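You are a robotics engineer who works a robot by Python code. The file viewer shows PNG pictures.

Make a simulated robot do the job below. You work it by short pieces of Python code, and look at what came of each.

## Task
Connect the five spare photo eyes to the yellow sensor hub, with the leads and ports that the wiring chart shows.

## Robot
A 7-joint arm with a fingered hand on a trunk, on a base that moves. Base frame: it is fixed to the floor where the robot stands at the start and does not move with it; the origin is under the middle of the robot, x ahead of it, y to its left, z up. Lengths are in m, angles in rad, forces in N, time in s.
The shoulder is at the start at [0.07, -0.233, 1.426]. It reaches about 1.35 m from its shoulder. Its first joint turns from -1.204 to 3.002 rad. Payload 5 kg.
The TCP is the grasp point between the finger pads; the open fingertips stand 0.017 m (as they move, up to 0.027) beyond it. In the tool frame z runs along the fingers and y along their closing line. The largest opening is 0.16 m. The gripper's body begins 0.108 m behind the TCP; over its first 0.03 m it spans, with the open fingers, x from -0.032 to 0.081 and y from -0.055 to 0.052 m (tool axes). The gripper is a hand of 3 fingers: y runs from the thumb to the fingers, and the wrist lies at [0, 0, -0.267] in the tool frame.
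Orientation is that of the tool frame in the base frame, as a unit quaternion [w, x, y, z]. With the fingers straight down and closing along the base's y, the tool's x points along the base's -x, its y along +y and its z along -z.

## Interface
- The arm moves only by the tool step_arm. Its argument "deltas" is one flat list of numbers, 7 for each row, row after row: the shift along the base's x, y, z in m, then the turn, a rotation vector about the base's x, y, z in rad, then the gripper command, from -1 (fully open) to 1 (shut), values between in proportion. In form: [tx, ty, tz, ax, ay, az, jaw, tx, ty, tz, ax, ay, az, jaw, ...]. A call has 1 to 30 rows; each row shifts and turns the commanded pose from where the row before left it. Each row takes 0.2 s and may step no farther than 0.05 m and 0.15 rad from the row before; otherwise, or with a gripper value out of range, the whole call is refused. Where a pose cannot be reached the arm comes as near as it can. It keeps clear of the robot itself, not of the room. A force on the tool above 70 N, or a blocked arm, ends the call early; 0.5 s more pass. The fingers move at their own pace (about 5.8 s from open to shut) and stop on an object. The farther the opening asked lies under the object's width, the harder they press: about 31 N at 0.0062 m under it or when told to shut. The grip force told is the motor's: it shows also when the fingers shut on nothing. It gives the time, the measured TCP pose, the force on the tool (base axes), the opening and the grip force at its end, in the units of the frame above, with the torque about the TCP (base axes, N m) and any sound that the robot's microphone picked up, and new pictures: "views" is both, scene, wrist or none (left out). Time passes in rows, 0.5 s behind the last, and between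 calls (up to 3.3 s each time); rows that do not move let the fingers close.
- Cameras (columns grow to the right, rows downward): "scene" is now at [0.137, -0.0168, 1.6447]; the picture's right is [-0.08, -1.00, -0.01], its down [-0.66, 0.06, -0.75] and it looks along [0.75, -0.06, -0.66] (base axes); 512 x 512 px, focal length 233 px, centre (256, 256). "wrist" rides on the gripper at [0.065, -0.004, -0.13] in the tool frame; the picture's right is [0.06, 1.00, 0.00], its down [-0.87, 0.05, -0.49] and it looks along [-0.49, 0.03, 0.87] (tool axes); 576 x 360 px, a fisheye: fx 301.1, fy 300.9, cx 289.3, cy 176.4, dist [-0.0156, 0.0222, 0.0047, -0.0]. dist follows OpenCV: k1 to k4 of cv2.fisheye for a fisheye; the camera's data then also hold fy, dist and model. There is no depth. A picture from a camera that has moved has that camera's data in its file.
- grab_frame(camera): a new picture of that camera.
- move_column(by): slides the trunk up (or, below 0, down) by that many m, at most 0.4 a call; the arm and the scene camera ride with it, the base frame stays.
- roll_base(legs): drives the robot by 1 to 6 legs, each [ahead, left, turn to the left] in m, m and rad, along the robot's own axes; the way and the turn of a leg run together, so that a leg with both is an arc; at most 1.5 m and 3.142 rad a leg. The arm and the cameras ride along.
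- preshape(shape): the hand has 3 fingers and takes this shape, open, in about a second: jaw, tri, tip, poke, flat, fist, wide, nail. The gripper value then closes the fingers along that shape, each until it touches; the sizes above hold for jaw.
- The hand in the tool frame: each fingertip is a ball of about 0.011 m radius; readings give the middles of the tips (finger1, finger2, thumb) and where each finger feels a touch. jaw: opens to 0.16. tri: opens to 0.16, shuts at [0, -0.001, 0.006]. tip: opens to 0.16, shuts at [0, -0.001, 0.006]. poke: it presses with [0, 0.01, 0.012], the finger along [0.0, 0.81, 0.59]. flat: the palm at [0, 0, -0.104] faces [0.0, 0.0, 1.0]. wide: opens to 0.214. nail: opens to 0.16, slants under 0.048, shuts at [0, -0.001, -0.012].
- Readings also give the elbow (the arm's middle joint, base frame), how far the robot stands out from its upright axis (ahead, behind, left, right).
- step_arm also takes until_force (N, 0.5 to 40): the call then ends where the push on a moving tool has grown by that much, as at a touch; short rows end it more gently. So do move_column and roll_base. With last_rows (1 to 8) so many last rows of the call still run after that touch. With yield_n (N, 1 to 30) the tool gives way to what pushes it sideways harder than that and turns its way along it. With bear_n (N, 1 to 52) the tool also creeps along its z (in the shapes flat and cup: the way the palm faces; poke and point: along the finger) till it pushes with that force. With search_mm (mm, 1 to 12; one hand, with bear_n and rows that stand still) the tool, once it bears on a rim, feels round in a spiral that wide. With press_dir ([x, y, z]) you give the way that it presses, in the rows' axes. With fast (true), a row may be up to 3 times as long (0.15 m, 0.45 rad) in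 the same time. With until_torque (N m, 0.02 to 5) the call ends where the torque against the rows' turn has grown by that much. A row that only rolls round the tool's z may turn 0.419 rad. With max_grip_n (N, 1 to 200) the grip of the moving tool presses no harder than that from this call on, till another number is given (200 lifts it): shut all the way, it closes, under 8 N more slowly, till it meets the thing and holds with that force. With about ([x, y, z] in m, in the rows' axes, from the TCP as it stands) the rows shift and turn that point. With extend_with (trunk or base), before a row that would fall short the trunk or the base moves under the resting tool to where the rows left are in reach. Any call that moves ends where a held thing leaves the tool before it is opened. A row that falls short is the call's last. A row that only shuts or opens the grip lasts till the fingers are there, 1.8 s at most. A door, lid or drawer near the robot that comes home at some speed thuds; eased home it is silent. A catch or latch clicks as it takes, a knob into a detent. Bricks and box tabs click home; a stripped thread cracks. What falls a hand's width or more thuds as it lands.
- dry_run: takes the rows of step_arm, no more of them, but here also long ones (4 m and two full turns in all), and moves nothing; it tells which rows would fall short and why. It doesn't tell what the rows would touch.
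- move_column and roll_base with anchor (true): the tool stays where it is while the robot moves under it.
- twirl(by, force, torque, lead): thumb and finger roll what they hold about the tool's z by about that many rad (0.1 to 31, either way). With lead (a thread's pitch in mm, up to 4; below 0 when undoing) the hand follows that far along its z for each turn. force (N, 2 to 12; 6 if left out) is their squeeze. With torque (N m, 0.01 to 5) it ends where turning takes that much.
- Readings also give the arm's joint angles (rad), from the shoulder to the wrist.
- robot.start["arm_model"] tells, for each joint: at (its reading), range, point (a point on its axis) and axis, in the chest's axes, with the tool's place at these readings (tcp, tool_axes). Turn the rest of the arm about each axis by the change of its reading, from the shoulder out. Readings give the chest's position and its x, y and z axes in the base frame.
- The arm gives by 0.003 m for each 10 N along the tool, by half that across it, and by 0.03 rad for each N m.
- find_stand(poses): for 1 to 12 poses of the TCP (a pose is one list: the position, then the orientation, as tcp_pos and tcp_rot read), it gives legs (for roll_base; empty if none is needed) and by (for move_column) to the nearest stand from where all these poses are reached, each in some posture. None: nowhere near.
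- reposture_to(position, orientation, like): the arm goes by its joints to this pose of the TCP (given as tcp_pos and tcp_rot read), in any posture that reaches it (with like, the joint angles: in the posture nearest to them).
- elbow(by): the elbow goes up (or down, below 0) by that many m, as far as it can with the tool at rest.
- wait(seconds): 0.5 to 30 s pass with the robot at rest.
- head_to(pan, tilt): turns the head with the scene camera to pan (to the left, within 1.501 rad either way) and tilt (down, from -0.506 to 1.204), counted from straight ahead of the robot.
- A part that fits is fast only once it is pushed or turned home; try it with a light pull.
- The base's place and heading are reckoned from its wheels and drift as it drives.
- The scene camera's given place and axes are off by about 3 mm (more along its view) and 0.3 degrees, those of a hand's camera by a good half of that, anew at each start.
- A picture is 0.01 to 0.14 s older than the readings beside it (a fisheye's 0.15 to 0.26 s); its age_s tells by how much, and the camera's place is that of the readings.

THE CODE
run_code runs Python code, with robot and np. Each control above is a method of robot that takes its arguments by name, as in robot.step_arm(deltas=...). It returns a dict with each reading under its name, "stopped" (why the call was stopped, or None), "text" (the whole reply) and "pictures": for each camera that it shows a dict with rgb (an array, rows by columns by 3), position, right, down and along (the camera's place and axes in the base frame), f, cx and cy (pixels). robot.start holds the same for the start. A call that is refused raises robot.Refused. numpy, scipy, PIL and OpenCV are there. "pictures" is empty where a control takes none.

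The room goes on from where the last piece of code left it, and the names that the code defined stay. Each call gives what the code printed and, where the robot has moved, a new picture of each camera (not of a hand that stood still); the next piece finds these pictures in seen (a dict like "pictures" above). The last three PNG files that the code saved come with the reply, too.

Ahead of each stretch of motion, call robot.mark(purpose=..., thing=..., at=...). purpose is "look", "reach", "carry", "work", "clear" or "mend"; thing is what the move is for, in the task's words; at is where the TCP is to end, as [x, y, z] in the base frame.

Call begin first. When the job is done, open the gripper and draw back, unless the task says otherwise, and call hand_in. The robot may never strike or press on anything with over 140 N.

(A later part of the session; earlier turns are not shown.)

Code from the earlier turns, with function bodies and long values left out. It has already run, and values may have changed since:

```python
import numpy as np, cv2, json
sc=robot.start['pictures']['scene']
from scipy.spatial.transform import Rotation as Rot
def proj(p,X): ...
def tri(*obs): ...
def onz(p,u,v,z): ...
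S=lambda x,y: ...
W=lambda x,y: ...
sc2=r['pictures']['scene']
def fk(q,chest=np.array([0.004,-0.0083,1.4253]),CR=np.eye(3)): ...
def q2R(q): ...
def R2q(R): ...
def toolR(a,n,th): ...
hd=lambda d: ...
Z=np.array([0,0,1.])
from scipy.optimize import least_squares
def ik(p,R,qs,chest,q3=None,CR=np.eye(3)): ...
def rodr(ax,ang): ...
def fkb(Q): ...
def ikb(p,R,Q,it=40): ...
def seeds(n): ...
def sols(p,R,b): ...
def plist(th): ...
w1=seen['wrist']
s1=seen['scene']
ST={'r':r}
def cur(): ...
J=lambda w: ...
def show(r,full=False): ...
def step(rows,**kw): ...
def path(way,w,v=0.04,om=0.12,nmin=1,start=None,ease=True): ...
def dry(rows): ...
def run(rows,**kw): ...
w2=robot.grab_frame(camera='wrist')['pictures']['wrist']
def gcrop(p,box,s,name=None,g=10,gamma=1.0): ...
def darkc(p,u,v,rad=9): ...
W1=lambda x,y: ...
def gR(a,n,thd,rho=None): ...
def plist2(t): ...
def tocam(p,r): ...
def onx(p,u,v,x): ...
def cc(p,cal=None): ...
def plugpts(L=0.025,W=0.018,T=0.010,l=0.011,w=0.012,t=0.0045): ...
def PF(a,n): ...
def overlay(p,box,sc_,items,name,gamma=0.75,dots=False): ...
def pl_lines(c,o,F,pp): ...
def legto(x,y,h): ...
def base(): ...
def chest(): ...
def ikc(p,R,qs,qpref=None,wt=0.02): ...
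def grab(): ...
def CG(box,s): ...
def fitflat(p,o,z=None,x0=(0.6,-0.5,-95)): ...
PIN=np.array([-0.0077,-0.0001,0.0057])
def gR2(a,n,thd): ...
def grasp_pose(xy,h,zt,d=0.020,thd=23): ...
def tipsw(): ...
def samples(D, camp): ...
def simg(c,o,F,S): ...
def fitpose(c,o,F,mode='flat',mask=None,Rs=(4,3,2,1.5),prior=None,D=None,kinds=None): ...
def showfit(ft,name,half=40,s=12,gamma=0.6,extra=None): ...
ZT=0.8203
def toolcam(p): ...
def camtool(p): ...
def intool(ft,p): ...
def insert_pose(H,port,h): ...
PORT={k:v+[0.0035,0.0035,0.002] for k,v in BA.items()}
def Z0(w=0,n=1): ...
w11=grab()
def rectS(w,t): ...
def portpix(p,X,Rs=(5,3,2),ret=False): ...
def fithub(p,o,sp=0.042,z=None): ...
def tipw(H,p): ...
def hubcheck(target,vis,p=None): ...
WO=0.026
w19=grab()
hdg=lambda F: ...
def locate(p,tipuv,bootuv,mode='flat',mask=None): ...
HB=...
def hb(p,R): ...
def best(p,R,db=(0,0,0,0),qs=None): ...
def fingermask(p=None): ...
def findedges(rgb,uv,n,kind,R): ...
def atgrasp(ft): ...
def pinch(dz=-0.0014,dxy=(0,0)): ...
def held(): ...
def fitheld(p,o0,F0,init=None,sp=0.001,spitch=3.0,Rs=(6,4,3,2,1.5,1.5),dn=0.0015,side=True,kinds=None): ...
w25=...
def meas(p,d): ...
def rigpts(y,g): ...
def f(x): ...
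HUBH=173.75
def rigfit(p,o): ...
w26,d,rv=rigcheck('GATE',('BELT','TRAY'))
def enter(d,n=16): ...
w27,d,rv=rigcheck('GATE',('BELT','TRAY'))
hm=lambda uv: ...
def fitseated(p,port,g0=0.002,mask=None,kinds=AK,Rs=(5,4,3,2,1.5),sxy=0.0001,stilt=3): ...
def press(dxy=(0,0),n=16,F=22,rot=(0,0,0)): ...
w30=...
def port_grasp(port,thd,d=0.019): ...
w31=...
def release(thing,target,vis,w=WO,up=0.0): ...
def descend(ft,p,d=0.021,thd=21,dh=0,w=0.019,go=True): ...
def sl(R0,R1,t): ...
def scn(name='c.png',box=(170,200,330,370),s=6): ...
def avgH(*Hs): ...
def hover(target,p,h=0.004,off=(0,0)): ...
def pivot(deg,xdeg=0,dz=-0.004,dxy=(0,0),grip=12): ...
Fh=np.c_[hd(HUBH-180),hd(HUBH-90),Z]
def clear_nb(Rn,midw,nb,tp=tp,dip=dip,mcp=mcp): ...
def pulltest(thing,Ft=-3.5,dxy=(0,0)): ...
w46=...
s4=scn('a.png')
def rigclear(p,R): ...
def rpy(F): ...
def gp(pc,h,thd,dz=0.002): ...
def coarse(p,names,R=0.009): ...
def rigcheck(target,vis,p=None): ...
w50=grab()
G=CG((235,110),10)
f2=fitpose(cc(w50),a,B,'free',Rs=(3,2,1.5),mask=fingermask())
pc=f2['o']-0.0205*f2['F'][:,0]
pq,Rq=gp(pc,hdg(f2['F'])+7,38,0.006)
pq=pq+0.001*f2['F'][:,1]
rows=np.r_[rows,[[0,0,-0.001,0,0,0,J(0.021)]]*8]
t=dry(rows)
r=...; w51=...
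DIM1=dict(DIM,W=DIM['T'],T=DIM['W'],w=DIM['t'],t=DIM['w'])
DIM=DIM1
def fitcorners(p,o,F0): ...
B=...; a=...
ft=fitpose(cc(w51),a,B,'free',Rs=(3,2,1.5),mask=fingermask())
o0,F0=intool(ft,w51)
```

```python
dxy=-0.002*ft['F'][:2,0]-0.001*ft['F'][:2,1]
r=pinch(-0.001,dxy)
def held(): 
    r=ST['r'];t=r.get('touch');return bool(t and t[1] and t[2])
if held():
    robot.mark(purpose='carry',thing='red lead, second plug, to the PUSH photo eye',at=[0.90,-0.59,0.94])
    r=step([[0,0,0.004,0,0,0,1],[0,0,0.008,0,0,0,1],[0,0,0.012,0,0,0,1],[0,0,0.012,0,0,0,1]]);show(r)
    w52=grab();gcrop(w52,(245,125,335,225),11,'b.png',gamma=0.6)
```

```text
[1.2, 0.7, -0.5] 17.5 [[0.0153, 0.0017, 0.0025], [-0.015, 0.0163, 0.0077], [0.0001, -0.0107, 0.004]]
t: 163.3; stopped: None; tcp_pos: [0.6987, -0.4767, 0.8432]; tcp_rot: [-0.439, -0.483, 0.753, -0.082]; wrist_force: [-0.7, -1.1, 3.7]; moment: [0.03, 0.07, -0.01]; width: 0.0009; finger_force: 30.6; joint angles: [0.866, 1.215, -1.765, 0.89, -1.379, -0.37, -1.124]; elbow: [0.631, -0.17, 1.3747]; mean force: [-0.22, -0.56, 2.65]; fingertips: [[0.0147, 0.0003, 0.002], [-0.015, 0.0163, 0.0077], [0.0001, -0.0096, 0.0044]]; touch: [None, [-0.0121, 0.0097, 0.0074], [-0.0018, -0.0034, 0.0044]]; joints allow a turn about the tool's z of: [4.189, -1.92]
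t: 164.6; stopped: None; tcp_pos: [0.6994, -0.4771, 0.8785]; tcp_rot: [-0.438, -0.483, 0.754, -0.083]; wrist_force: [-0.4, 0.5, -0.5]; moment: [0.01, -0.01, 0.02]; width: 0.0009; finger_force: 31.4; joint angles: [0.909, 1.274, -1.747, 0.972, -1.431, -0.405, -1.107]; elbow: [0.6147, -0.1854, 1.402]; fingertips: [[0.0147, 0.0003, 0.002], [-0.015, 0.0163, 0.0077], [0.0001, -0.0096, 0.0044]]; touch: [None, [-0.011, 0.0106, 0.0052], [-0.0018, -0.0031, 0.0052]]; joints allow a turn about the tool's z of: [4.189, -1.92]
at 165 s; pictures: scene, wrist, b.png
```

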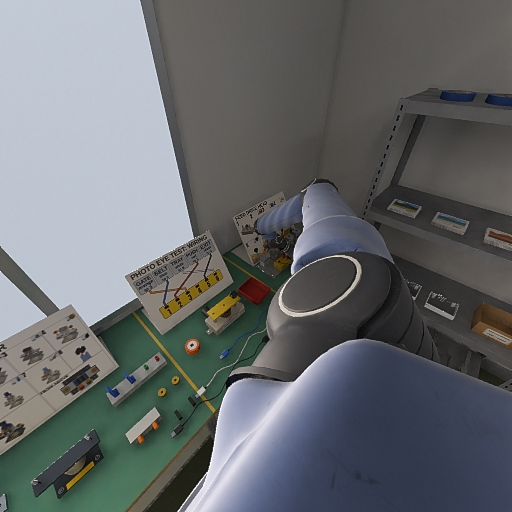

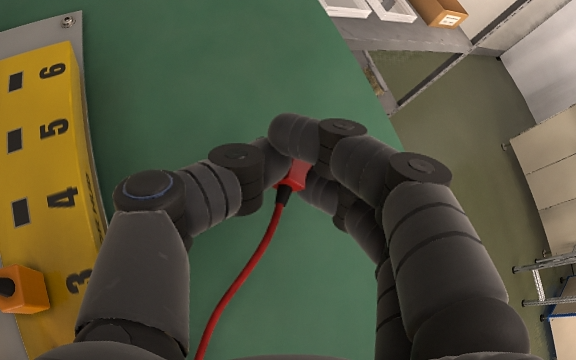

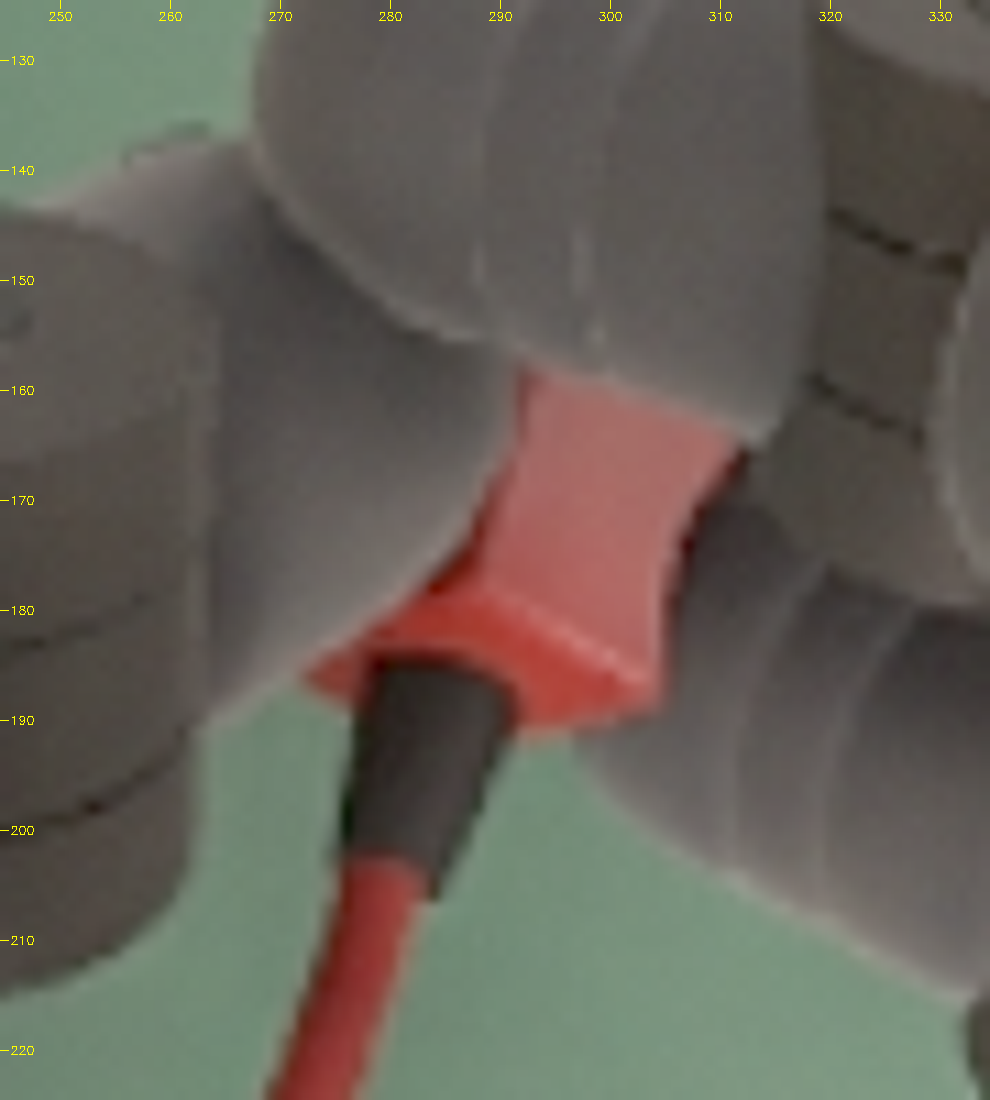

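```python
o0=o0+F0@[0.002,0.005,-0.002]
def fitheld(p,o0,F0,init=None,sp=0.001,spitch=3.0,Rs=(6,4,3,2,1.5,1.5),dn=0.0015,kinds=None,ul=275):
    rear=np.array([-0.026,0,0]);r0=o0+F0@rear;tp=np.array(ST['r']['fingertips']);c=toolcam(p)
    def prior(a,B):
        d=F0.T@(a+B@rear-r0);rv=np.degrees(Rot.from_matrix(F0.T@B).as_rotvec());u=B.T@(tp[1]-tp[2]);m=B.T@((tp[1]+tp[2])/2-a)
        return np.tile(0.3*np.array([d[0]/sp,(d[2]-dn)/sp,(m[1]+0.0015)/0.0007,rv[1]/spitch,rv[0]/10,rv[2]/10,u[2]/0.0012,u[0]/0.003])/3,9)
    o,F=init or (o0+F0[:,1]*0.003,F0);v0=proj(c,o+F@rear)[1]
    mask=lambda uv:((uv[:,1]-0.35*(uv[:,0]-280)>v0-16)&((uv[:,0]>ul)|(uv[:,1]>v0-4)))
    ft=fitpose(c,o,F,'free',mask=mask,Rs=Rs,prior=prior,kinds=kinds)
    print('rms',ft['rms'],ft['N'],'roll,pitch,yaw',np.degrees(Rot.from_matrix(F0.T@ft['F']).as_rotvec()).round(1),'rear shift',(1e3*F0.T@(ft['o']+ft['F']@rear-r0)).round(1),'tip',ft['o']+ft['F']@[0.012,0,0])
    print(' fingertips in plug frame',(1e3*(tp-ft['o'])@ft['F']).round(1).tolist())
    return ft
H=fitheld(w52,o0,F0,sp=0.0015,dn=0.002,ul=286);showfit(H,'a.png')
NOFF=90
def insert_pose(H,port,h):
    Fw=PF(-Z,hd(HUBH+NOFF));R=Fw@H['F'].T
    return np.array(port)+[0,0,h]-R@(H['o']+H['F']@[0.012,0,0]),R
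ph,Rh=insert_pose(H,PORT['PUSH'],0.045);print(ph,Rh)
p0_,_=insert_pose(H,PORT['PUSH'],-0.007)
for n,X in dict(cam=[0.075,-0.004,-0.135],tMCP=[0,-0.047,-0.053],palm=[0.035,-0.055,-0.11],wrist=[0,0,-0.267],ball=[0,0,-0.36]).items():
    W_=p0_+Rh@X;L_=(W_-PORT['PUSH'])@Fh;print(n,W_,'to sign',round((0.039+(W_[2]-0.82)*0.36-L_[0])*0.94,3))
print([(db[1],best(ph,Rh,db,[0.9,1.5,-1.6,1.2,-0.8,0.6,-1.9])) for db in [(0,-0.18,0,0),(0,-0.25,0,0),(0,-0.3,0,0)]])
```

```text
rms 0.5 45 roll,pitch,yaw [-2.4  3.   4.1] rear shift [-0.2  1.4  5.8] tip [0.0051 0.0083 0.034 ]
 fingertips in plug frame [[-11.6, -15.8, 19.4], [-18.5, 14.4, 4.9], [-19.1, -15.8, 3.3]]
[ 0.9035 -0.5871  0.9777] [[ 0.4703 -0.8802 -0.0637]
 [-0.7219 -0.4253  0.5458]
 [-0.5075 -0.2107 -0.8355]]
cam [ 0.9509 -0.7133  1.0012] to sign 0.033
tMCP [ 0.9482 -0.5961  0.9798] to sign 0.04
palm [ 0.9754 -0.649   1.0114] to sign 0.02
wrist [ 0.9205 -0.7329  1.1487] to sign 0.109
ball [ 0.9264 -0.7836  1.2264] to sign 0.125
[(-0.18, (array([ 1.15,  1.1 , -2.57,  0.24, -0.62,  1.68, -2.11]), 0.001, 0.0, array([ 0.69, -0.32,  1.39]))), (-0.25, (array([ 1.45,  1.18, -2.54,  0.6 , -1.09,  1.34, -2.45]), 0.0, 0.02, array([ 0.69, -0.41,  1.47]))), (-0.3, (array([ 1.5 ,  1.29, -2.3 ,  0.81, -1.22,  1.04, -2.45]), 0.0, 0.24, array([ 0.64, -0.49,  1.49])))]
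at 165 s; pictures: a.png
```

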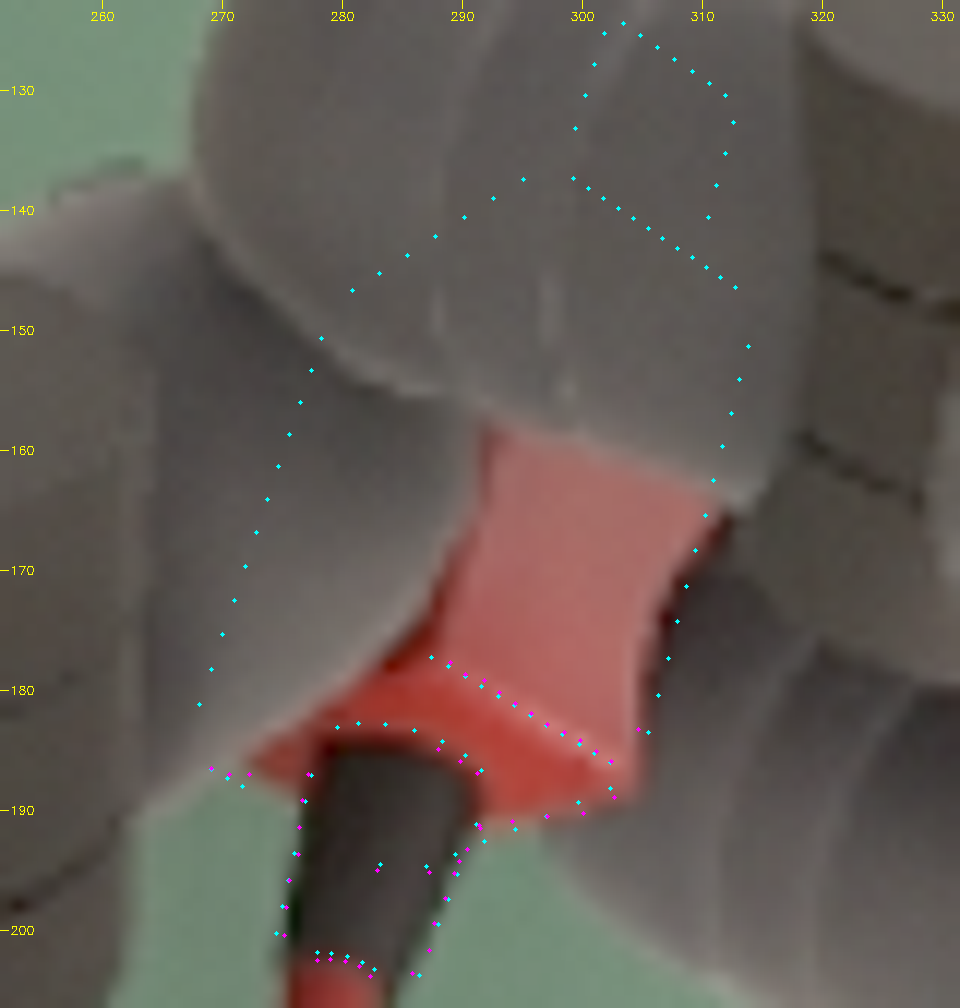

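```python
def dk(p,u,v): return (cc(p),*darkc(p,u,v,rad=16))
K1=tri((cc(w31),315,319),(cc(w11),316,236),(cc(w19),296,272),(cc(w46),263,312));K2=tri((cc(w25),86,90),(cc(w26),57.5,126),(cc(w30),42,139),(cc(w2),8,155))
K3=tri((cc(w25),41,265),(cc(w1),*proj(cc(w1),[1.0,-0.47,1.0])))
for K in (K1,K2): print(K,(K[0]-PORT['PUSH'])@Fh)
TL=tri((sc,771/2.5,518/2.5),(sc2,155/2.5,777/2.5),(s4,170+227/6,200+193/6));TR=tri((sc,997/2.5,523/2.5),(sc2,402/2.5,674/2.5),(s4,170+573/6,200+10/6))
for K in (TL,TR): print(K,(K[0]-PORT['PUSH'])@Fh)
print('bottom',(onz(cc(w27),245,81,0.8205)-PORT['PUSH'])@Fh)
def fitpose(c,o,F,mode='flat',mask=None,Rs=(4,3,2,1.5),prior=None,D=None,kinds=None,m3=None):
    D=D or DIM;o=np.array(o,float)
    for R in Rs:
        S=samples(D,F.T@(c['position']-o));uv,n=simg(c,o,F,S);m,w=findedges(c['rgb'],uv,n,S[4],R)
        if mask is not None: w=w*mask(uv)
        if m3 is not None: w=w*m3(S[0])
        if kinds: w=w*np.isin(S[4],kinds)
        b0,b1=proj(c,o+F@[-D['L'],0,0]),proj(c,o+F@[-D['L']-0.02,0,0]);tt=np.clip((uv-b0)@(b1-b0)/((b1-b0)@(b1-b0)),0,1)
        w=w*~((S[4]=='sil')&(np.linalg.norm(uv-b0-tt[:,None]*(b1-b0),axis=1)<0.0038*301/np.linalg.norm(o-c['position'])+2.5))
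        def ap(x):
            if mode=='free': 
                F2=F@Rot.from_rotvec(x[3:6]).as_matrix();pv=np.array([-0.026,0,0]);return o+F@pv-F2@pv+x[:3],F2
            return o+np.r_[x[:2],x[2] if mode=='flatz' else 0],Rot.from_rotvec([0,0,x[5]]).as_matrix()@F
        def f(x):
            a,B=ap(x);e=w*((simg(c,a,B,S)[0]-m)*n).sum(1)
            e=np.sign(e)*0.3*np.sqrt(2*(np.sqrt(1+(e/0.3)**2)-1))
            return np.r_[e,prior(a,B) if prior else [],x*1e-2]
        s=least_squares(f,np.zeros(6),x_scale=[.001]*3+[.03]*3,diff_step=None);o,F=ap(s.x)
    e=(w*((simg(c,o,F,S)[0]-m)*n).sum(1))[w>0]
    return dict(o=o,F=F,m=m,n=n,w=w,S=S,c=c,rms=round(float(np.sqrt(np.mean(e**2))),2),N=len(e))
REAR=lambda P:P[:,0]<-0.0245
def fitheld(p,o0,F0,init=None,sp=0.001,spitch=2.0,Rs=(6,4,3,2,1.5,1.5),dn=0.0015,kinds=None,mw=-0.0015):
    rear=np.array([-0.026,0,0]);r0=o0+F0@rear;tp=np.array(ST['r']['fingertips']);c=toolcam(p)
    def prior(a,B):
        d=F0.T@(a+B@rear-r0);rv=np.degrees(Rot.from_matrix(F0.T@B).as_rotvec());u=B.T@(tp[1]-tp[2]);m=B.T@((tp[1]+tp[2])/2-a)
        return 0.5*np.array([d[0]/sp,(d[2]-dn)/sp,(m[1]-mw)/0.0007,rv[1]/spitch,rv[0]/10,rv[2]/10,u[2]/0.0012,u[0]/0.003])
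    o,F=init or (o0+F0[:,1]*0.003,F0)
    ft=fitpose(c,o,F,'free',m3=REAR,Rs=Rs,prior=prior,kinds=kinds)
    print('rms',ft['rms'],ft['N'],'roll,pitch,yaw',np.degrees(Rot.from_matrix(F0.T@ft['F']).as_rotvec()).round(1),'rear shift',(1e3*F0.T@(ft['o']+ft['F']@rear-r0)).round(1),'tip',ft['o']+ft['F']@[0.012,0,0])
    print(' fingertips in plug frame',(1e3*(tp-ft['o'])@ft['F']).round(1).tolist())
    return ft
o0,F0=intool(ft,w51);o0=o0+F0@[0.002,0.005,0.001]
H=fitheld(w52,o0,F0,init=(H['o'],H['F']),sp=0.001,dn=0.001);showfit(H,'a.png');
```

```text
(array([ 0.9813, -0.3689,  0.8885]), [0.0015, 0.0012, 0.0017, 0.0002]) [ 0.0619  0.2148 -0.0114]
(array([ 0.9828, -0.5274,  0.912 ]), [0.0026, 0.0012, 0.001, 0.0045]) [0.0806 0.0575 0.0121]
(array([ 1.1152, -0.3436,  1.0739]), [0.0036, 0.0035, 0.0035]) [0.1922 0.2546 0.174 ]
(array([ 1.054 , -0.7639,  1.0728]), [0.004, 0.0015, 0.0027]) [ 0.1772 -0.1699  0.1729]
bottom [ 0.032   0.1833 -0.0794]
rms 0.54 44 roll,pitch,yaw [-1.2  2.5  3.9] rear shift [0.2 1.9 1.8] tip [0.0047 0.0085 0.0348]
 fingertips in plug frame [[-11.8, -15.9, 20.6], [-19.0, 13.9, 5.5], [-19.4, -16.2, 4.5]]
at 165 s; pictures: a.png
```

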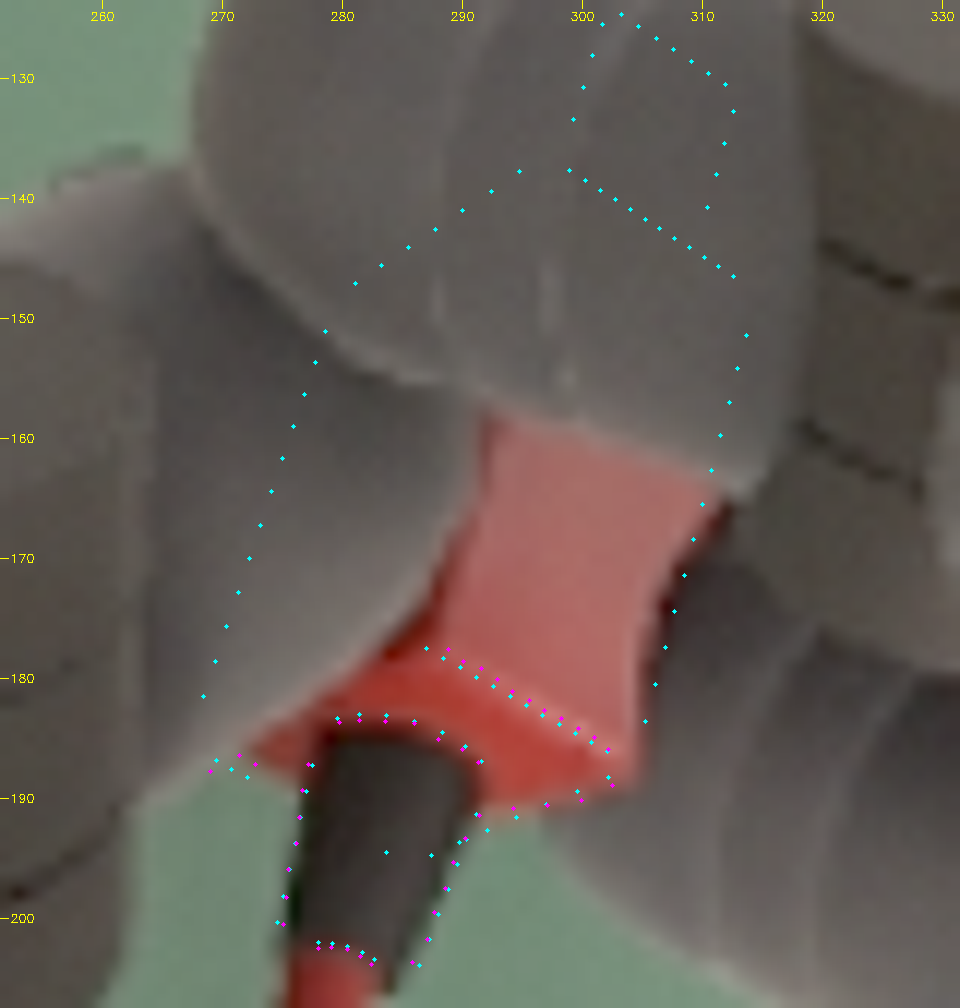

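```python
import inspect
def samples(D,camp):
    L,W,T,l,w,t,bl,r0,r1,rc,b=[D[k] for k in('L','W','T','l','w','t','bl','r0','r1','rc','bv')]
    S=[];c=np.array([-L/2,0,0]);h=np.array([L,W,T])/2-b;E=np.eye(3);Hn=h+b
    for i in range(3):
        j,k=[x for x in range(3) if x!=i]
        for sj in(-1,1):
            for sk in(-1,1):
                vj=sj*(camp-c)[j]>Hn[j];vk=sk*(camp-c)[k]>Hn[k]
                kind='sil' if vj!=vk else('ridge' if vj and vk and i==1 and sj==-1 else None)
                if kind is None: continue
                for u in np.linspace(-.82,.82,[12,22 if (sj==-1 and kind=='sil') else 12,9][i]):
                    P=c+sj*h[j]*E[j]+sk*h[k]*E[k]+u*h[i]*E[i];o=(sj*E[j] if vk else sk*E[k]) if kind=='sil' else (sj*E[j]+sk*E[k])/2**.5
                    S.append((P+(b*o if kind=='ridge' else 0),E[i],o if kind=='sil' else E[0],b if kind=='sil' else 0,kind))
    for u in np.linspace(-.8,.8,7): S.append((np.array([l,u*w/2,t/2]),E[1],E[0],0,'met'))
    for s_ in(-1,1):
        for u in np.linspace(.4,.9,4): S.append((np.array([u*l,s_*w/2,t/2]),E[0],s_*E[1],0,'met'))
        for u in np.linspace(.15,.9,7): S.append((np.array([-L-u*bl,0,0]),E[0],s_*E[1],r0+(r1-r0)*u,'boot'))
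    ph0=np.arctan2(camp[1],camp[2])
    for ph in ph0+np.linspace(-1,1,7):
        e=np.array([0,np.sin(ph),np.cos(ph)]);tg=np.array([0,np.cos(ph),-np.sin(ph)])
        if camp[0]<-0.05: S.append((np.array([-L,0,0])+r0*e,tg,E[0],0,'arc'))
        if abs(ph-ph0)<0.7: S.append((np.array([-L-bl,0,0])+rc*e,tg,E[0],0,'carc'))
    return [np.array([s[i] for s in S]) for i in range(5)]
H=fitheld(w52,o0,F0,init=(H['o'],H['F']),dn=0.001);showfit(H,'a.png')
p,R=cur();ph,Rh=insert_pose(H,PORT['PUSH'],0.045)
via=np.array([0.73,-0.42,0.96]);Rv=sl(R,Rh,0.3)
rows=path([(via,Rv)],0,v=0.03);t=dry(rows);print(t)
if 'every row' in t:
    r=run(rows);show(r)
    r=robot.roll_base(legs=[legto(0.272,0.39,0.149)]);ST['r']=r
    r=robot.roll_base(legs=[legto(0.262,0.21,0.149)],anchor=True);ST['r']=r;show(r);print(r['robot x, y, heading']);scn()
```

```text
rms 0.5 51 roll,pitch,yaw [-1.5 -0.1  4.4] rear shift [0.5 2.  2. ] tip [0.0059 0.0098 0.034 ]
 fingertips in plug frame [[-11.3, -16.2, 19.6], [-18.9, 13.8, 5.0], [-19.6, -16.3, 3.9]]
every row is in reach
fingertips at the last pose, as now bent (base frame): [[0.728, -0.434, 0.964], [0.714, -0.405, 0.953], [0.737, -0.422, 0.953]]
t: 166.3; stopped: None; tcp_pos: [0.7277, -0.4176, 0.9607]; tcp_rot: [-0.24, -0.64, 0.73, -0.002]; wrist_force: [-1.4, -0.7, -0.1]; moment: [-0.04, 0.01, 0.04]; width: 0.0009; finger_force: 31.6; joint angles: [1.023, 1.58, -1.599, 1.356, -1.354, -0.223, -1.457]; elbow: [0.4965, -0.2409, 1.5129]; fingertips: [[0.0147, 0.0003, 0.002], [-0.015, 0.0163, 0.0077], [0.0001, -0.0096, 0.0044]]; touch: [None, [-0.0101, 0.0085, 0.0054], [-0.0014, -0.0036, 0.0058]]; joints allow a turn about the tool's z of: [4.363, -1.396]
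t: 182.2; stopped: None; tcp_pos: [0.7155, -0.5677, 0.9605]; tcp_rot: [-0.24, -0.639, 0.731, -0.002]; wrist_force: [0.1, -0.1, -0.9]; moment: [-0.01, 0.01, 0.01]; width: 0.0003; finger_force: 30.6; joint angles: [1.374, 1.539, -1.923, 1.721, -1.484, -0.272, -1.045]; elbow: [0.4938, -0.5654, 1.5091]; fingertips: [[0.015, -0.0013, 0.0019], [-0.0145, 0.0135, 0.0057], [0.0001, -0.0096, 0.0044]]; touch: [None, [-0.0116, 0.0091, 0.0056], [-0.0033, -0.005, 0.0044]]
[0.2587, 0.1985, 0.145]
at 182 s; pictures: scene, wrist, a.png, c.png
```

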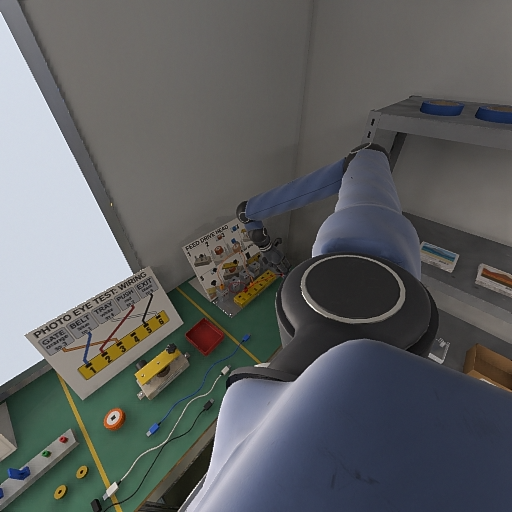

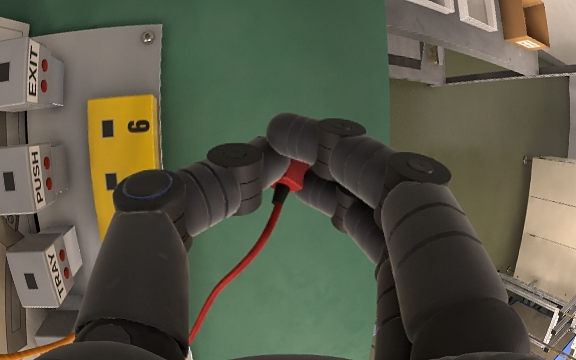

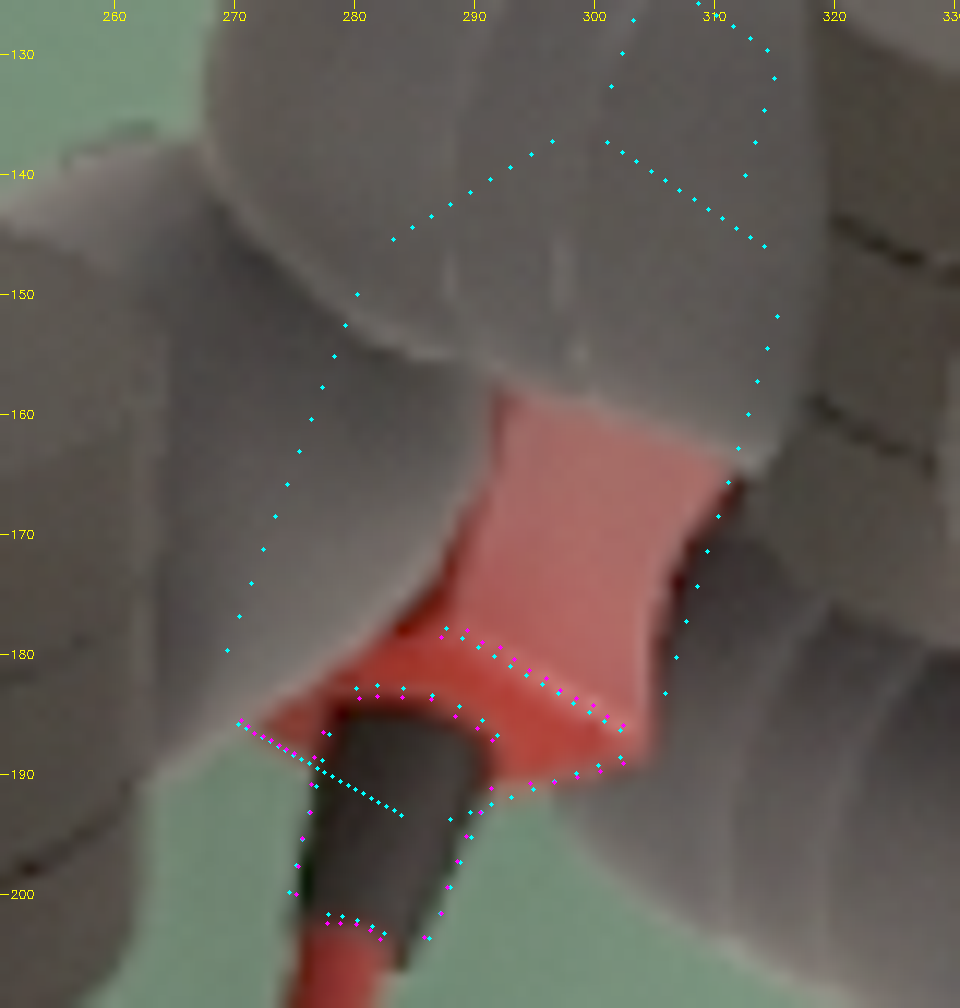

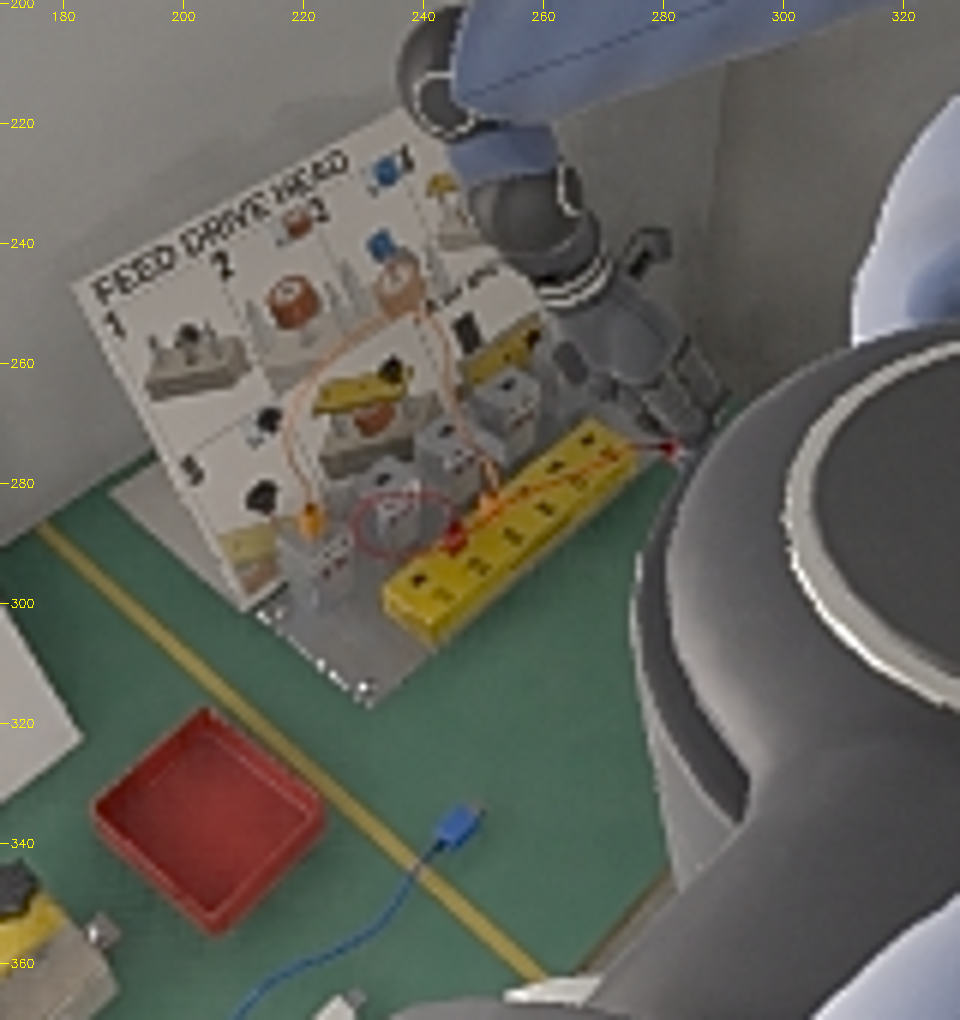

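```python
import inspect
p=grab()
gcrop(p,(0,0,576,360),2,'a.png',g=50,gamma=0.7)
scn('c.png',box=(100,130,400,400),s=3)
print(ST['r']['text'])
```

```text
t: 182.2
tcp_pos: [0.7155, -0.5677, 0.9605]
tcp_rot: [-0.24, -0.639, 0.731, -0.002]
wrist_force: [0.1, -0.1, -0.9]
moment: [-0.01, 0.01, 0.01]
width: 0.0003
finger_force: 30.6
shape: tip
fingertips: [[0.015, -0.0013, 0.0019], [-0.0145, 0.0135, 0.0057], [0.0001, -0.0096, 0.0044]]
touch: [-, [-0.0116, 0.0091, 0.0056], [-0.0033, -0.005, 0.0044]]
joint angles: [1.374, 1.539, -1.923, 1.721, -1.484, -0.272, -1.045]
elbow: [0.4938, -0.5654, 1.5091]
trunk travel left (down, up): [-0.922, 0.018]
robot x, y, heading: [0.2587, 0.1985, 0.145]
stands out: [0.552, 0.28, 0.28, 0.878]
chest position: [0.2634, 0.1917, 1.5332]
chest axes: [[0.9893, 0.1462, -0.0021], [-0.1462, 0.9892, 0.0068], [0.003, -0.0064, 1.0]]
head pan, tilt: [-1.1, 0.721]
at 182 s; pictures: a.png, c.png
```

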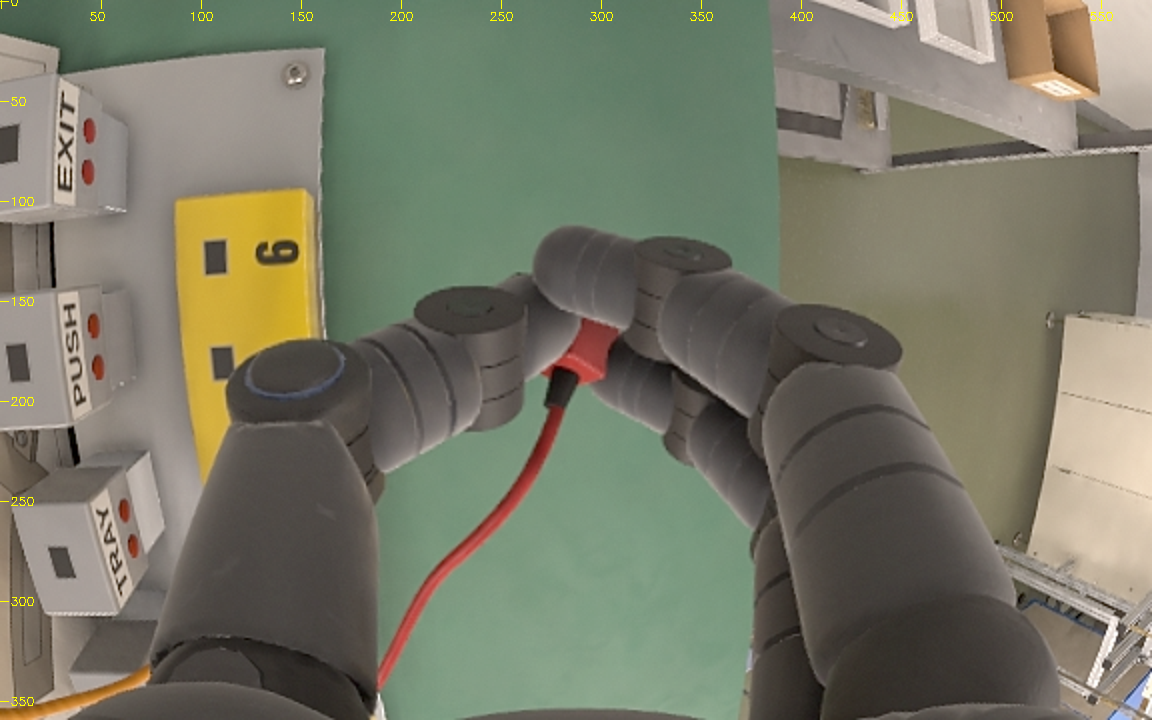

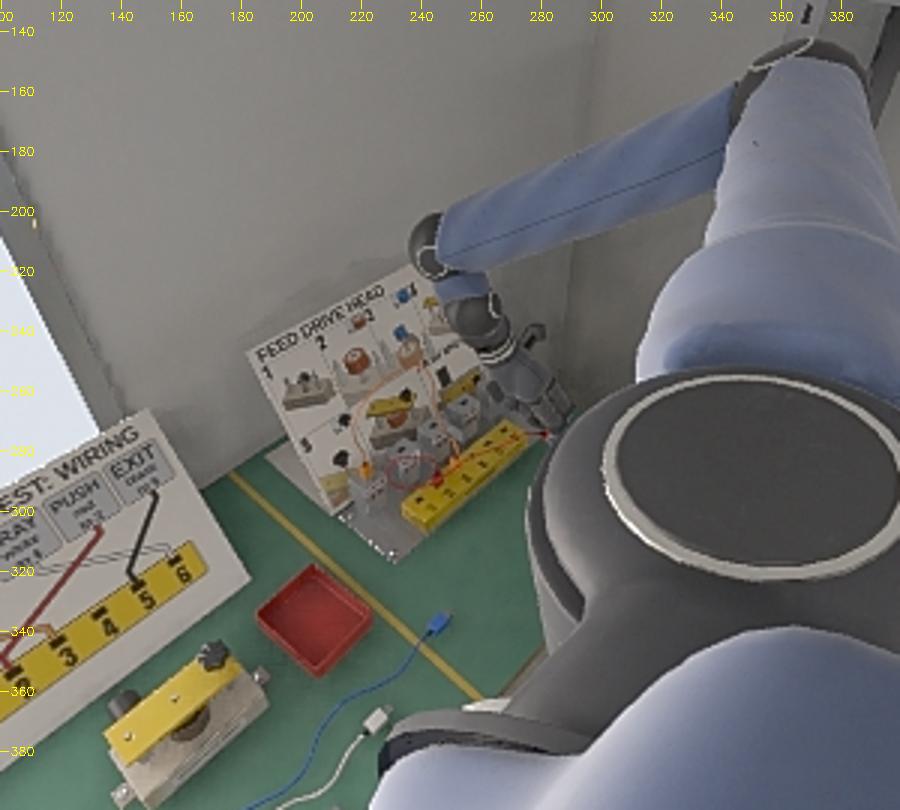

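```python
Hold=H
p,d,rv=rigcheck('PUSH',('p6','PUSH','TRAY'),p)
Hs=[fitheld(grab(),o0,F0,init=(H['o'],H['F']),dn=0.001) for i in range(3)]
showfit(Hs[-1],'a.png')
```

```text
rig [  0.8344  -0.5021   0.8562 173.8582] 0.08 ['p6', 'PUSH', 'TRAY'] tip-port mm [-202.4   -0.2   34.8] rot [-27.   60.   50.3]
rms 0.38 51 roll,pitch,yaw [-0.8 -1.1  6.7] rear shift [0.3 0.9 1.2] tip [0.0054 0.01   0.0339]
 fingertips in plug frame [[-11.7, -17.0, 19.9], [-20.1, 11.9, 5.7], [-20.0, -15.5, 4.8]]
rms 0.39 51 roll,pitch,yaw [-0.5 -1.1  6.9] rear shift [0.3 0.9 1.2] tip [0.0054 0.0102 0.0339]
 fingertips in plug frame [[-11.7, -17.0, 19.9], [-20.1, 11.8, 5.7], [-20.0, -15.5, 4.9]]
rms 0.39 51 roll,pitch,yaw [-0.7 -1.2  6.9] rear shift [0.3 1.  1.2] tip [0.0054 0.0102 0.0339]
 fingertips in plug frame [[-11.7, -17.0, 19.8], [-20.1, 11.8, 5.7], [-20.0, -15.5, 4.8]]
at 182 s; pictures: a.png
```

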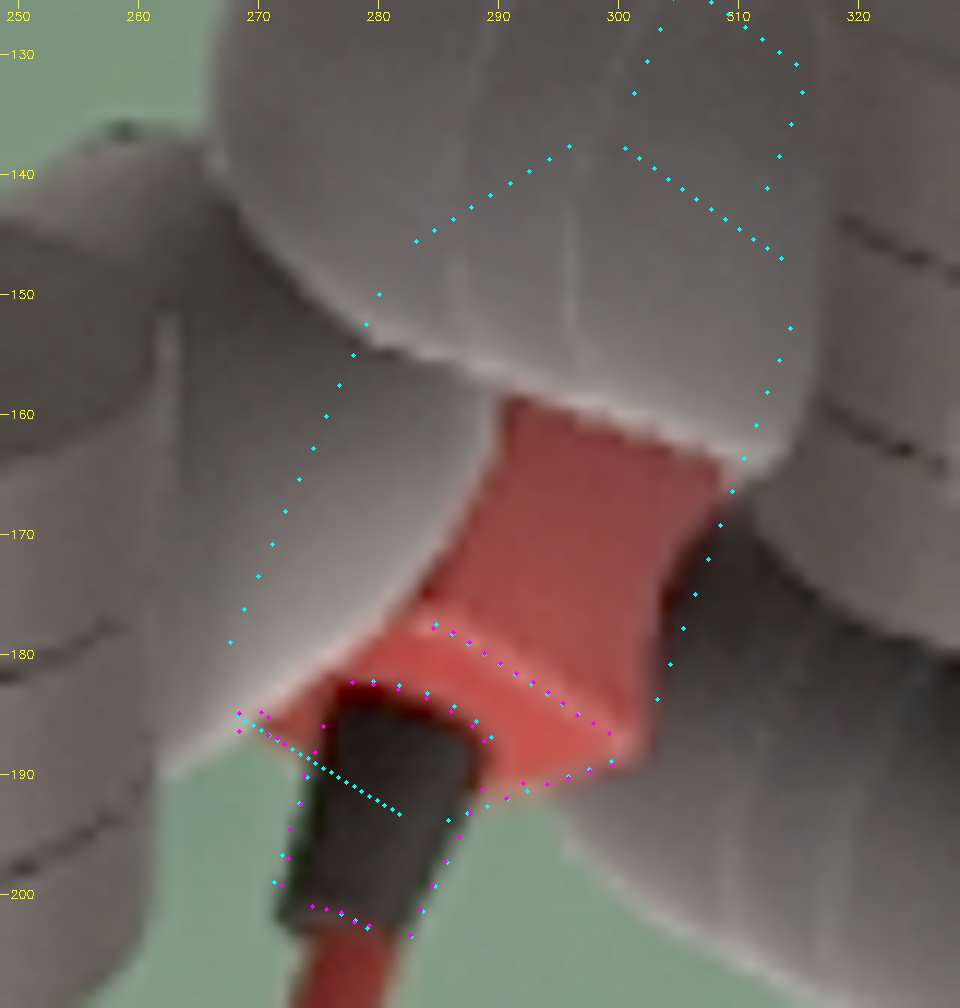

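```python
H=avgH(*Hs)
pi_,Ri=insert_pose(H,PORT['PUSH'],0.04)
print(pi_,Ri.round(2))
p0,R0=cur()
Rm=sl(R0,Ri,0.55) if True else None
rows=path([((p0+pi_)/2+[-0.01,0,0.025],Rm),(pi_,Ri)],0,v=0.03,start=camtool(p))
print(len(rows),dry(rows))
print(best(pi_,Ri))
ps,Rs_=insert_pose(H,PORT['PUSH'],-0.012)
USED=[2,3]
print(rigclear(ps,Rs_))
for n,(c,rad) in list(HB.items())+[('cam',([0.065,-0.004,-0.13],0.025))]:
    X=ps+Rs_@c; u=(X-PORT['PUSH'])@Fh
    # sign plane
    s=( (0.032+ (X[2]-ZT)*np.tan(np.radians(30))) - u[0])*np.cos(np.radians(30))-rad
    print(n,X.round(3),round(s,3))
print(best(ps,Rs_))
```

```text
[ 0.9016 -0.5968  0.9728] [[ 0.48 -0.88 -0.  ]
 [-0.7  -0.38  0.6 ]
 [-0.53 -0.29 -0.8 ]]
11 every row is in reach
fingertips at the last pose, as now bent (base frame): [[0.91, -0.605, 0.965], [0.883, -0.587, 0.973], [0.911, -0.59, 0.974]]
(array([ 1.44,  1.29, -2.21,  0.82, -1.14,  1.1 , -2.38]), 0.0, 0.33, array([ 0.62, -0.52,  1.49]))
{'tDIP': 37, 'tMCP': 75, 'tCMC': 107, 'f2DIP': 23, 'f2PIP': 48, 'f2MCP': 90, 'palmA': 135, 'palmB': 107, 'wrist': 195}
tDIP [ 0.929 -0.599  0.949] 0.048
tMCP [ 0.949 -0.613  0.986] 0.044
tCMC [ 0.937 -0.651  1.024] 0.067
f2DIP [ 0.865 -0.612  0.936] 0.097
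f2PIP [ 0.852 -0.64   0.961] 0.116
f2MCP [ 0.863 -0.666  1.006] 0.125
palmA [ 0.932 -0.625  1.039] 0.096
palmB [ 0.847 -0.663  1.012] 0.152
wrist [ 0.903 -0.758  1.134] 0.112
cam [ 0.937 -0.719  0.991] 0.04
(array([ 1.27,  1.25, -2.15,  0.76, -1.01,  1.14, -2.32]), 0.0, 0.42, array([ 0.63, -0.51,  1.45]))
at 182 s; pictures: scene, wrist
```

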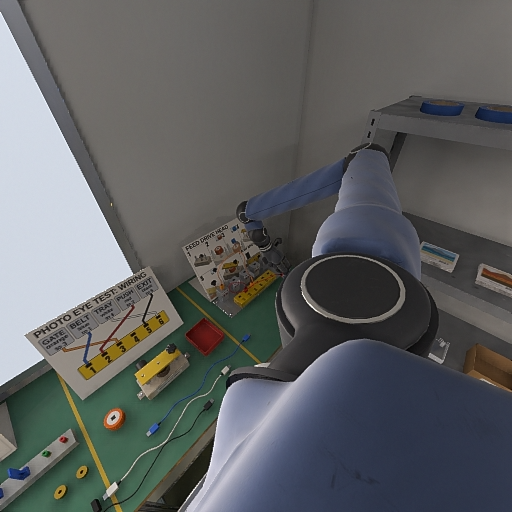

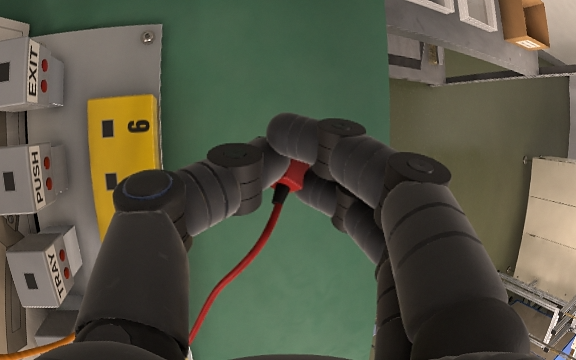

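```python
robot.mark(purpose='carry',thing='red lead, plug for the PUSH eye',at=pi_.tolist())
rows=path([((p0+pi_)/2+[-0.01,0,0.025],Rm),(pi_,Ri)],0,v=0.022,om=0.09,start=camtool(p))
r=run(np.r_[rows,Z0()]);show(r)
p=grab();gcrop(p,(0,0,576,360),2,'a.png',g=50,gamma=0.7);scn('c.png',box=(170,200,330,370),s=5)
```

```text
t: 186.1; stopped: None; tcp_pos: [0.9025, -0.5973, 0.974]; tcp_rot: [-0.273, 0.815, -0.484, -0.162]; wrist_force: [0.6, -0.5, 0.0]; moment: [-0.02, 0.02, -0.02]; width: 0.0003; finger_force: 31.1; joint angles: [1.358, 1.323, -2.044, 0.838, -1.227, 1.011, -2.436]; elbow: [0.6019, -0.5276, 1.4789]; fingertips: [[0.015, -0.0013, 0.0019], [-0.0145, 0.0135, 0.0057], [-0.0004, -0.011, 0.0042]]; touch: [None, [-0.0114, 0.0075, 0.0049], [-0.0032, -0.004, 0.0048]]; joints allow a turn about the tool's z of: [5.585, -0.873]
at 186 s; pictures: scene, wrist, a.png, c.png
```

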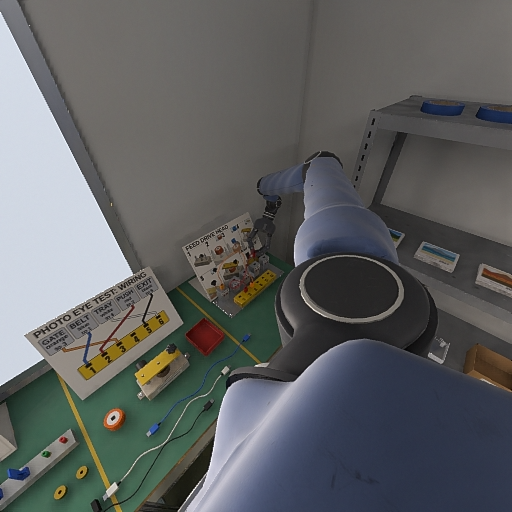

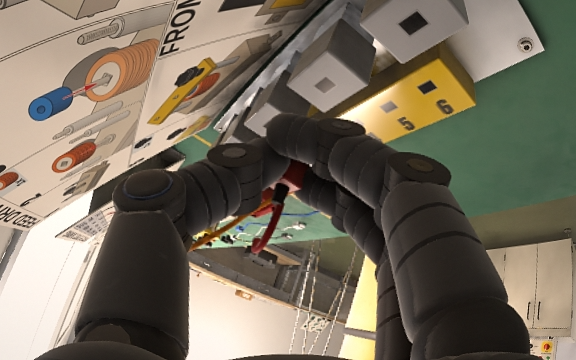

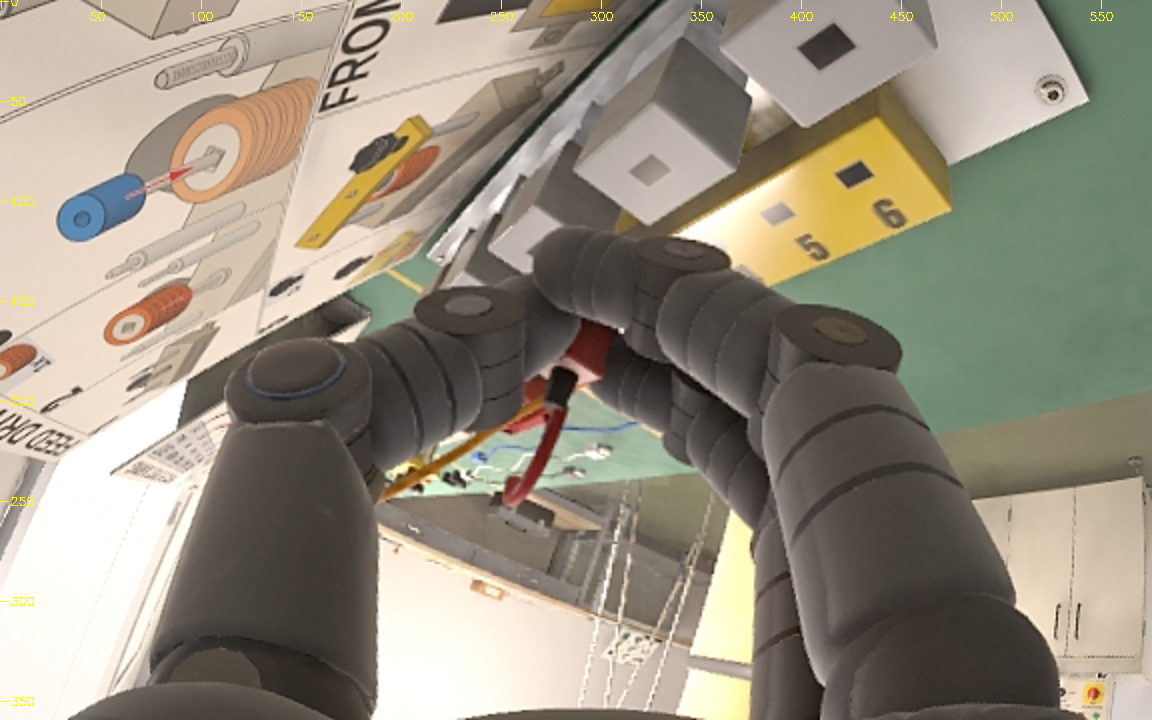

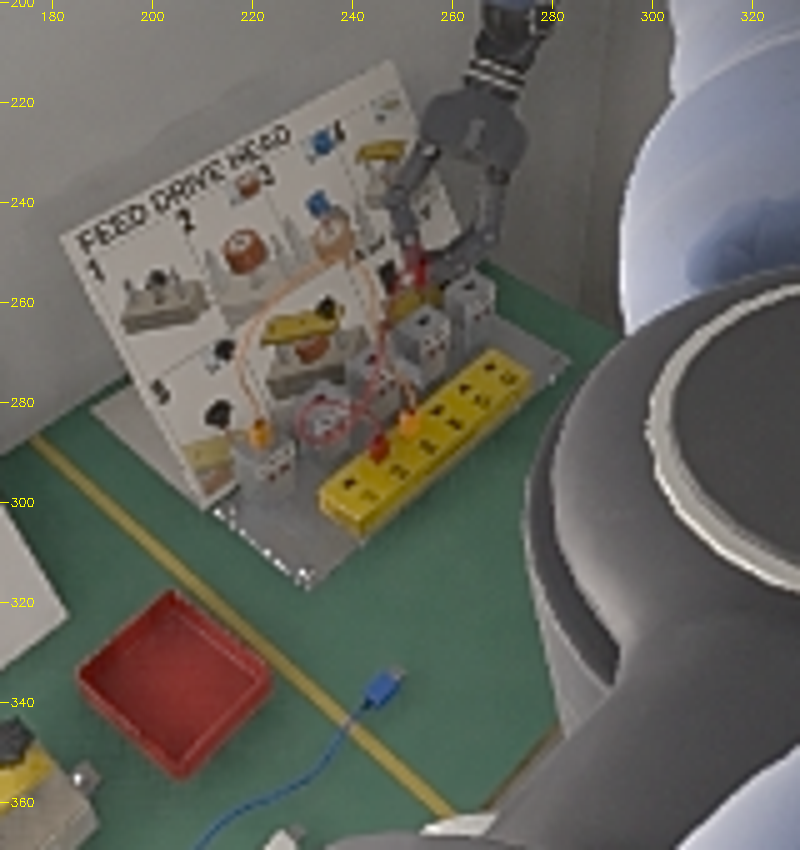

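```python
p,d,rv=rigcheck('PUSH',('p6','PUSH','EXIT','p5'),p)
Hs=[fitheld(grab(),o0,F0,init=(H['o'],H['F']),dn=0.001) for i in range(2)]
showfit(Hs[-1],'a.png')
for n in ('PUSH','EXIT','p6'): print(n,proj(cc(p),PORT[n]))
```

```text
rig [  0.8346  -0.5009   0.8548 173.4041] 0.73 ['p6', 'PUSH', 'EXIT', 'p5'] tip-port mm [ 0.8  0.6 42. ] rot [-0.  -0.3 90.1]
rms 0.51 49 roll,pitch,yaw [ 1.7 -1.6  6. ] rear shift [0.3 1.  0.4] tip [0.0054 0.0095 0.0341]
 fingertips in plug frame [[-11.2, -16.0, 21.1], [-20.2, 12.1, 5.9], [-20.5, -16.2, 5.3]]
rms 0.54 50 roll,pitch,yaw [ 1.8 -1.5  6. ] rear shift [0.3 1.1 0.4] tip [0.0053 0.0095 0.0341]
 fingertips in plug frame [[-11.3, -16.1, 21.2], [-20.2, 12.1, 5.9], [-20.5, -16.2, 5.4]]
PUSH [324.84    84.3214]
EXIT [412.4556  22.85  ]
p6 [426.6679  87.7008]
at 186 s; pictures: a.png
```

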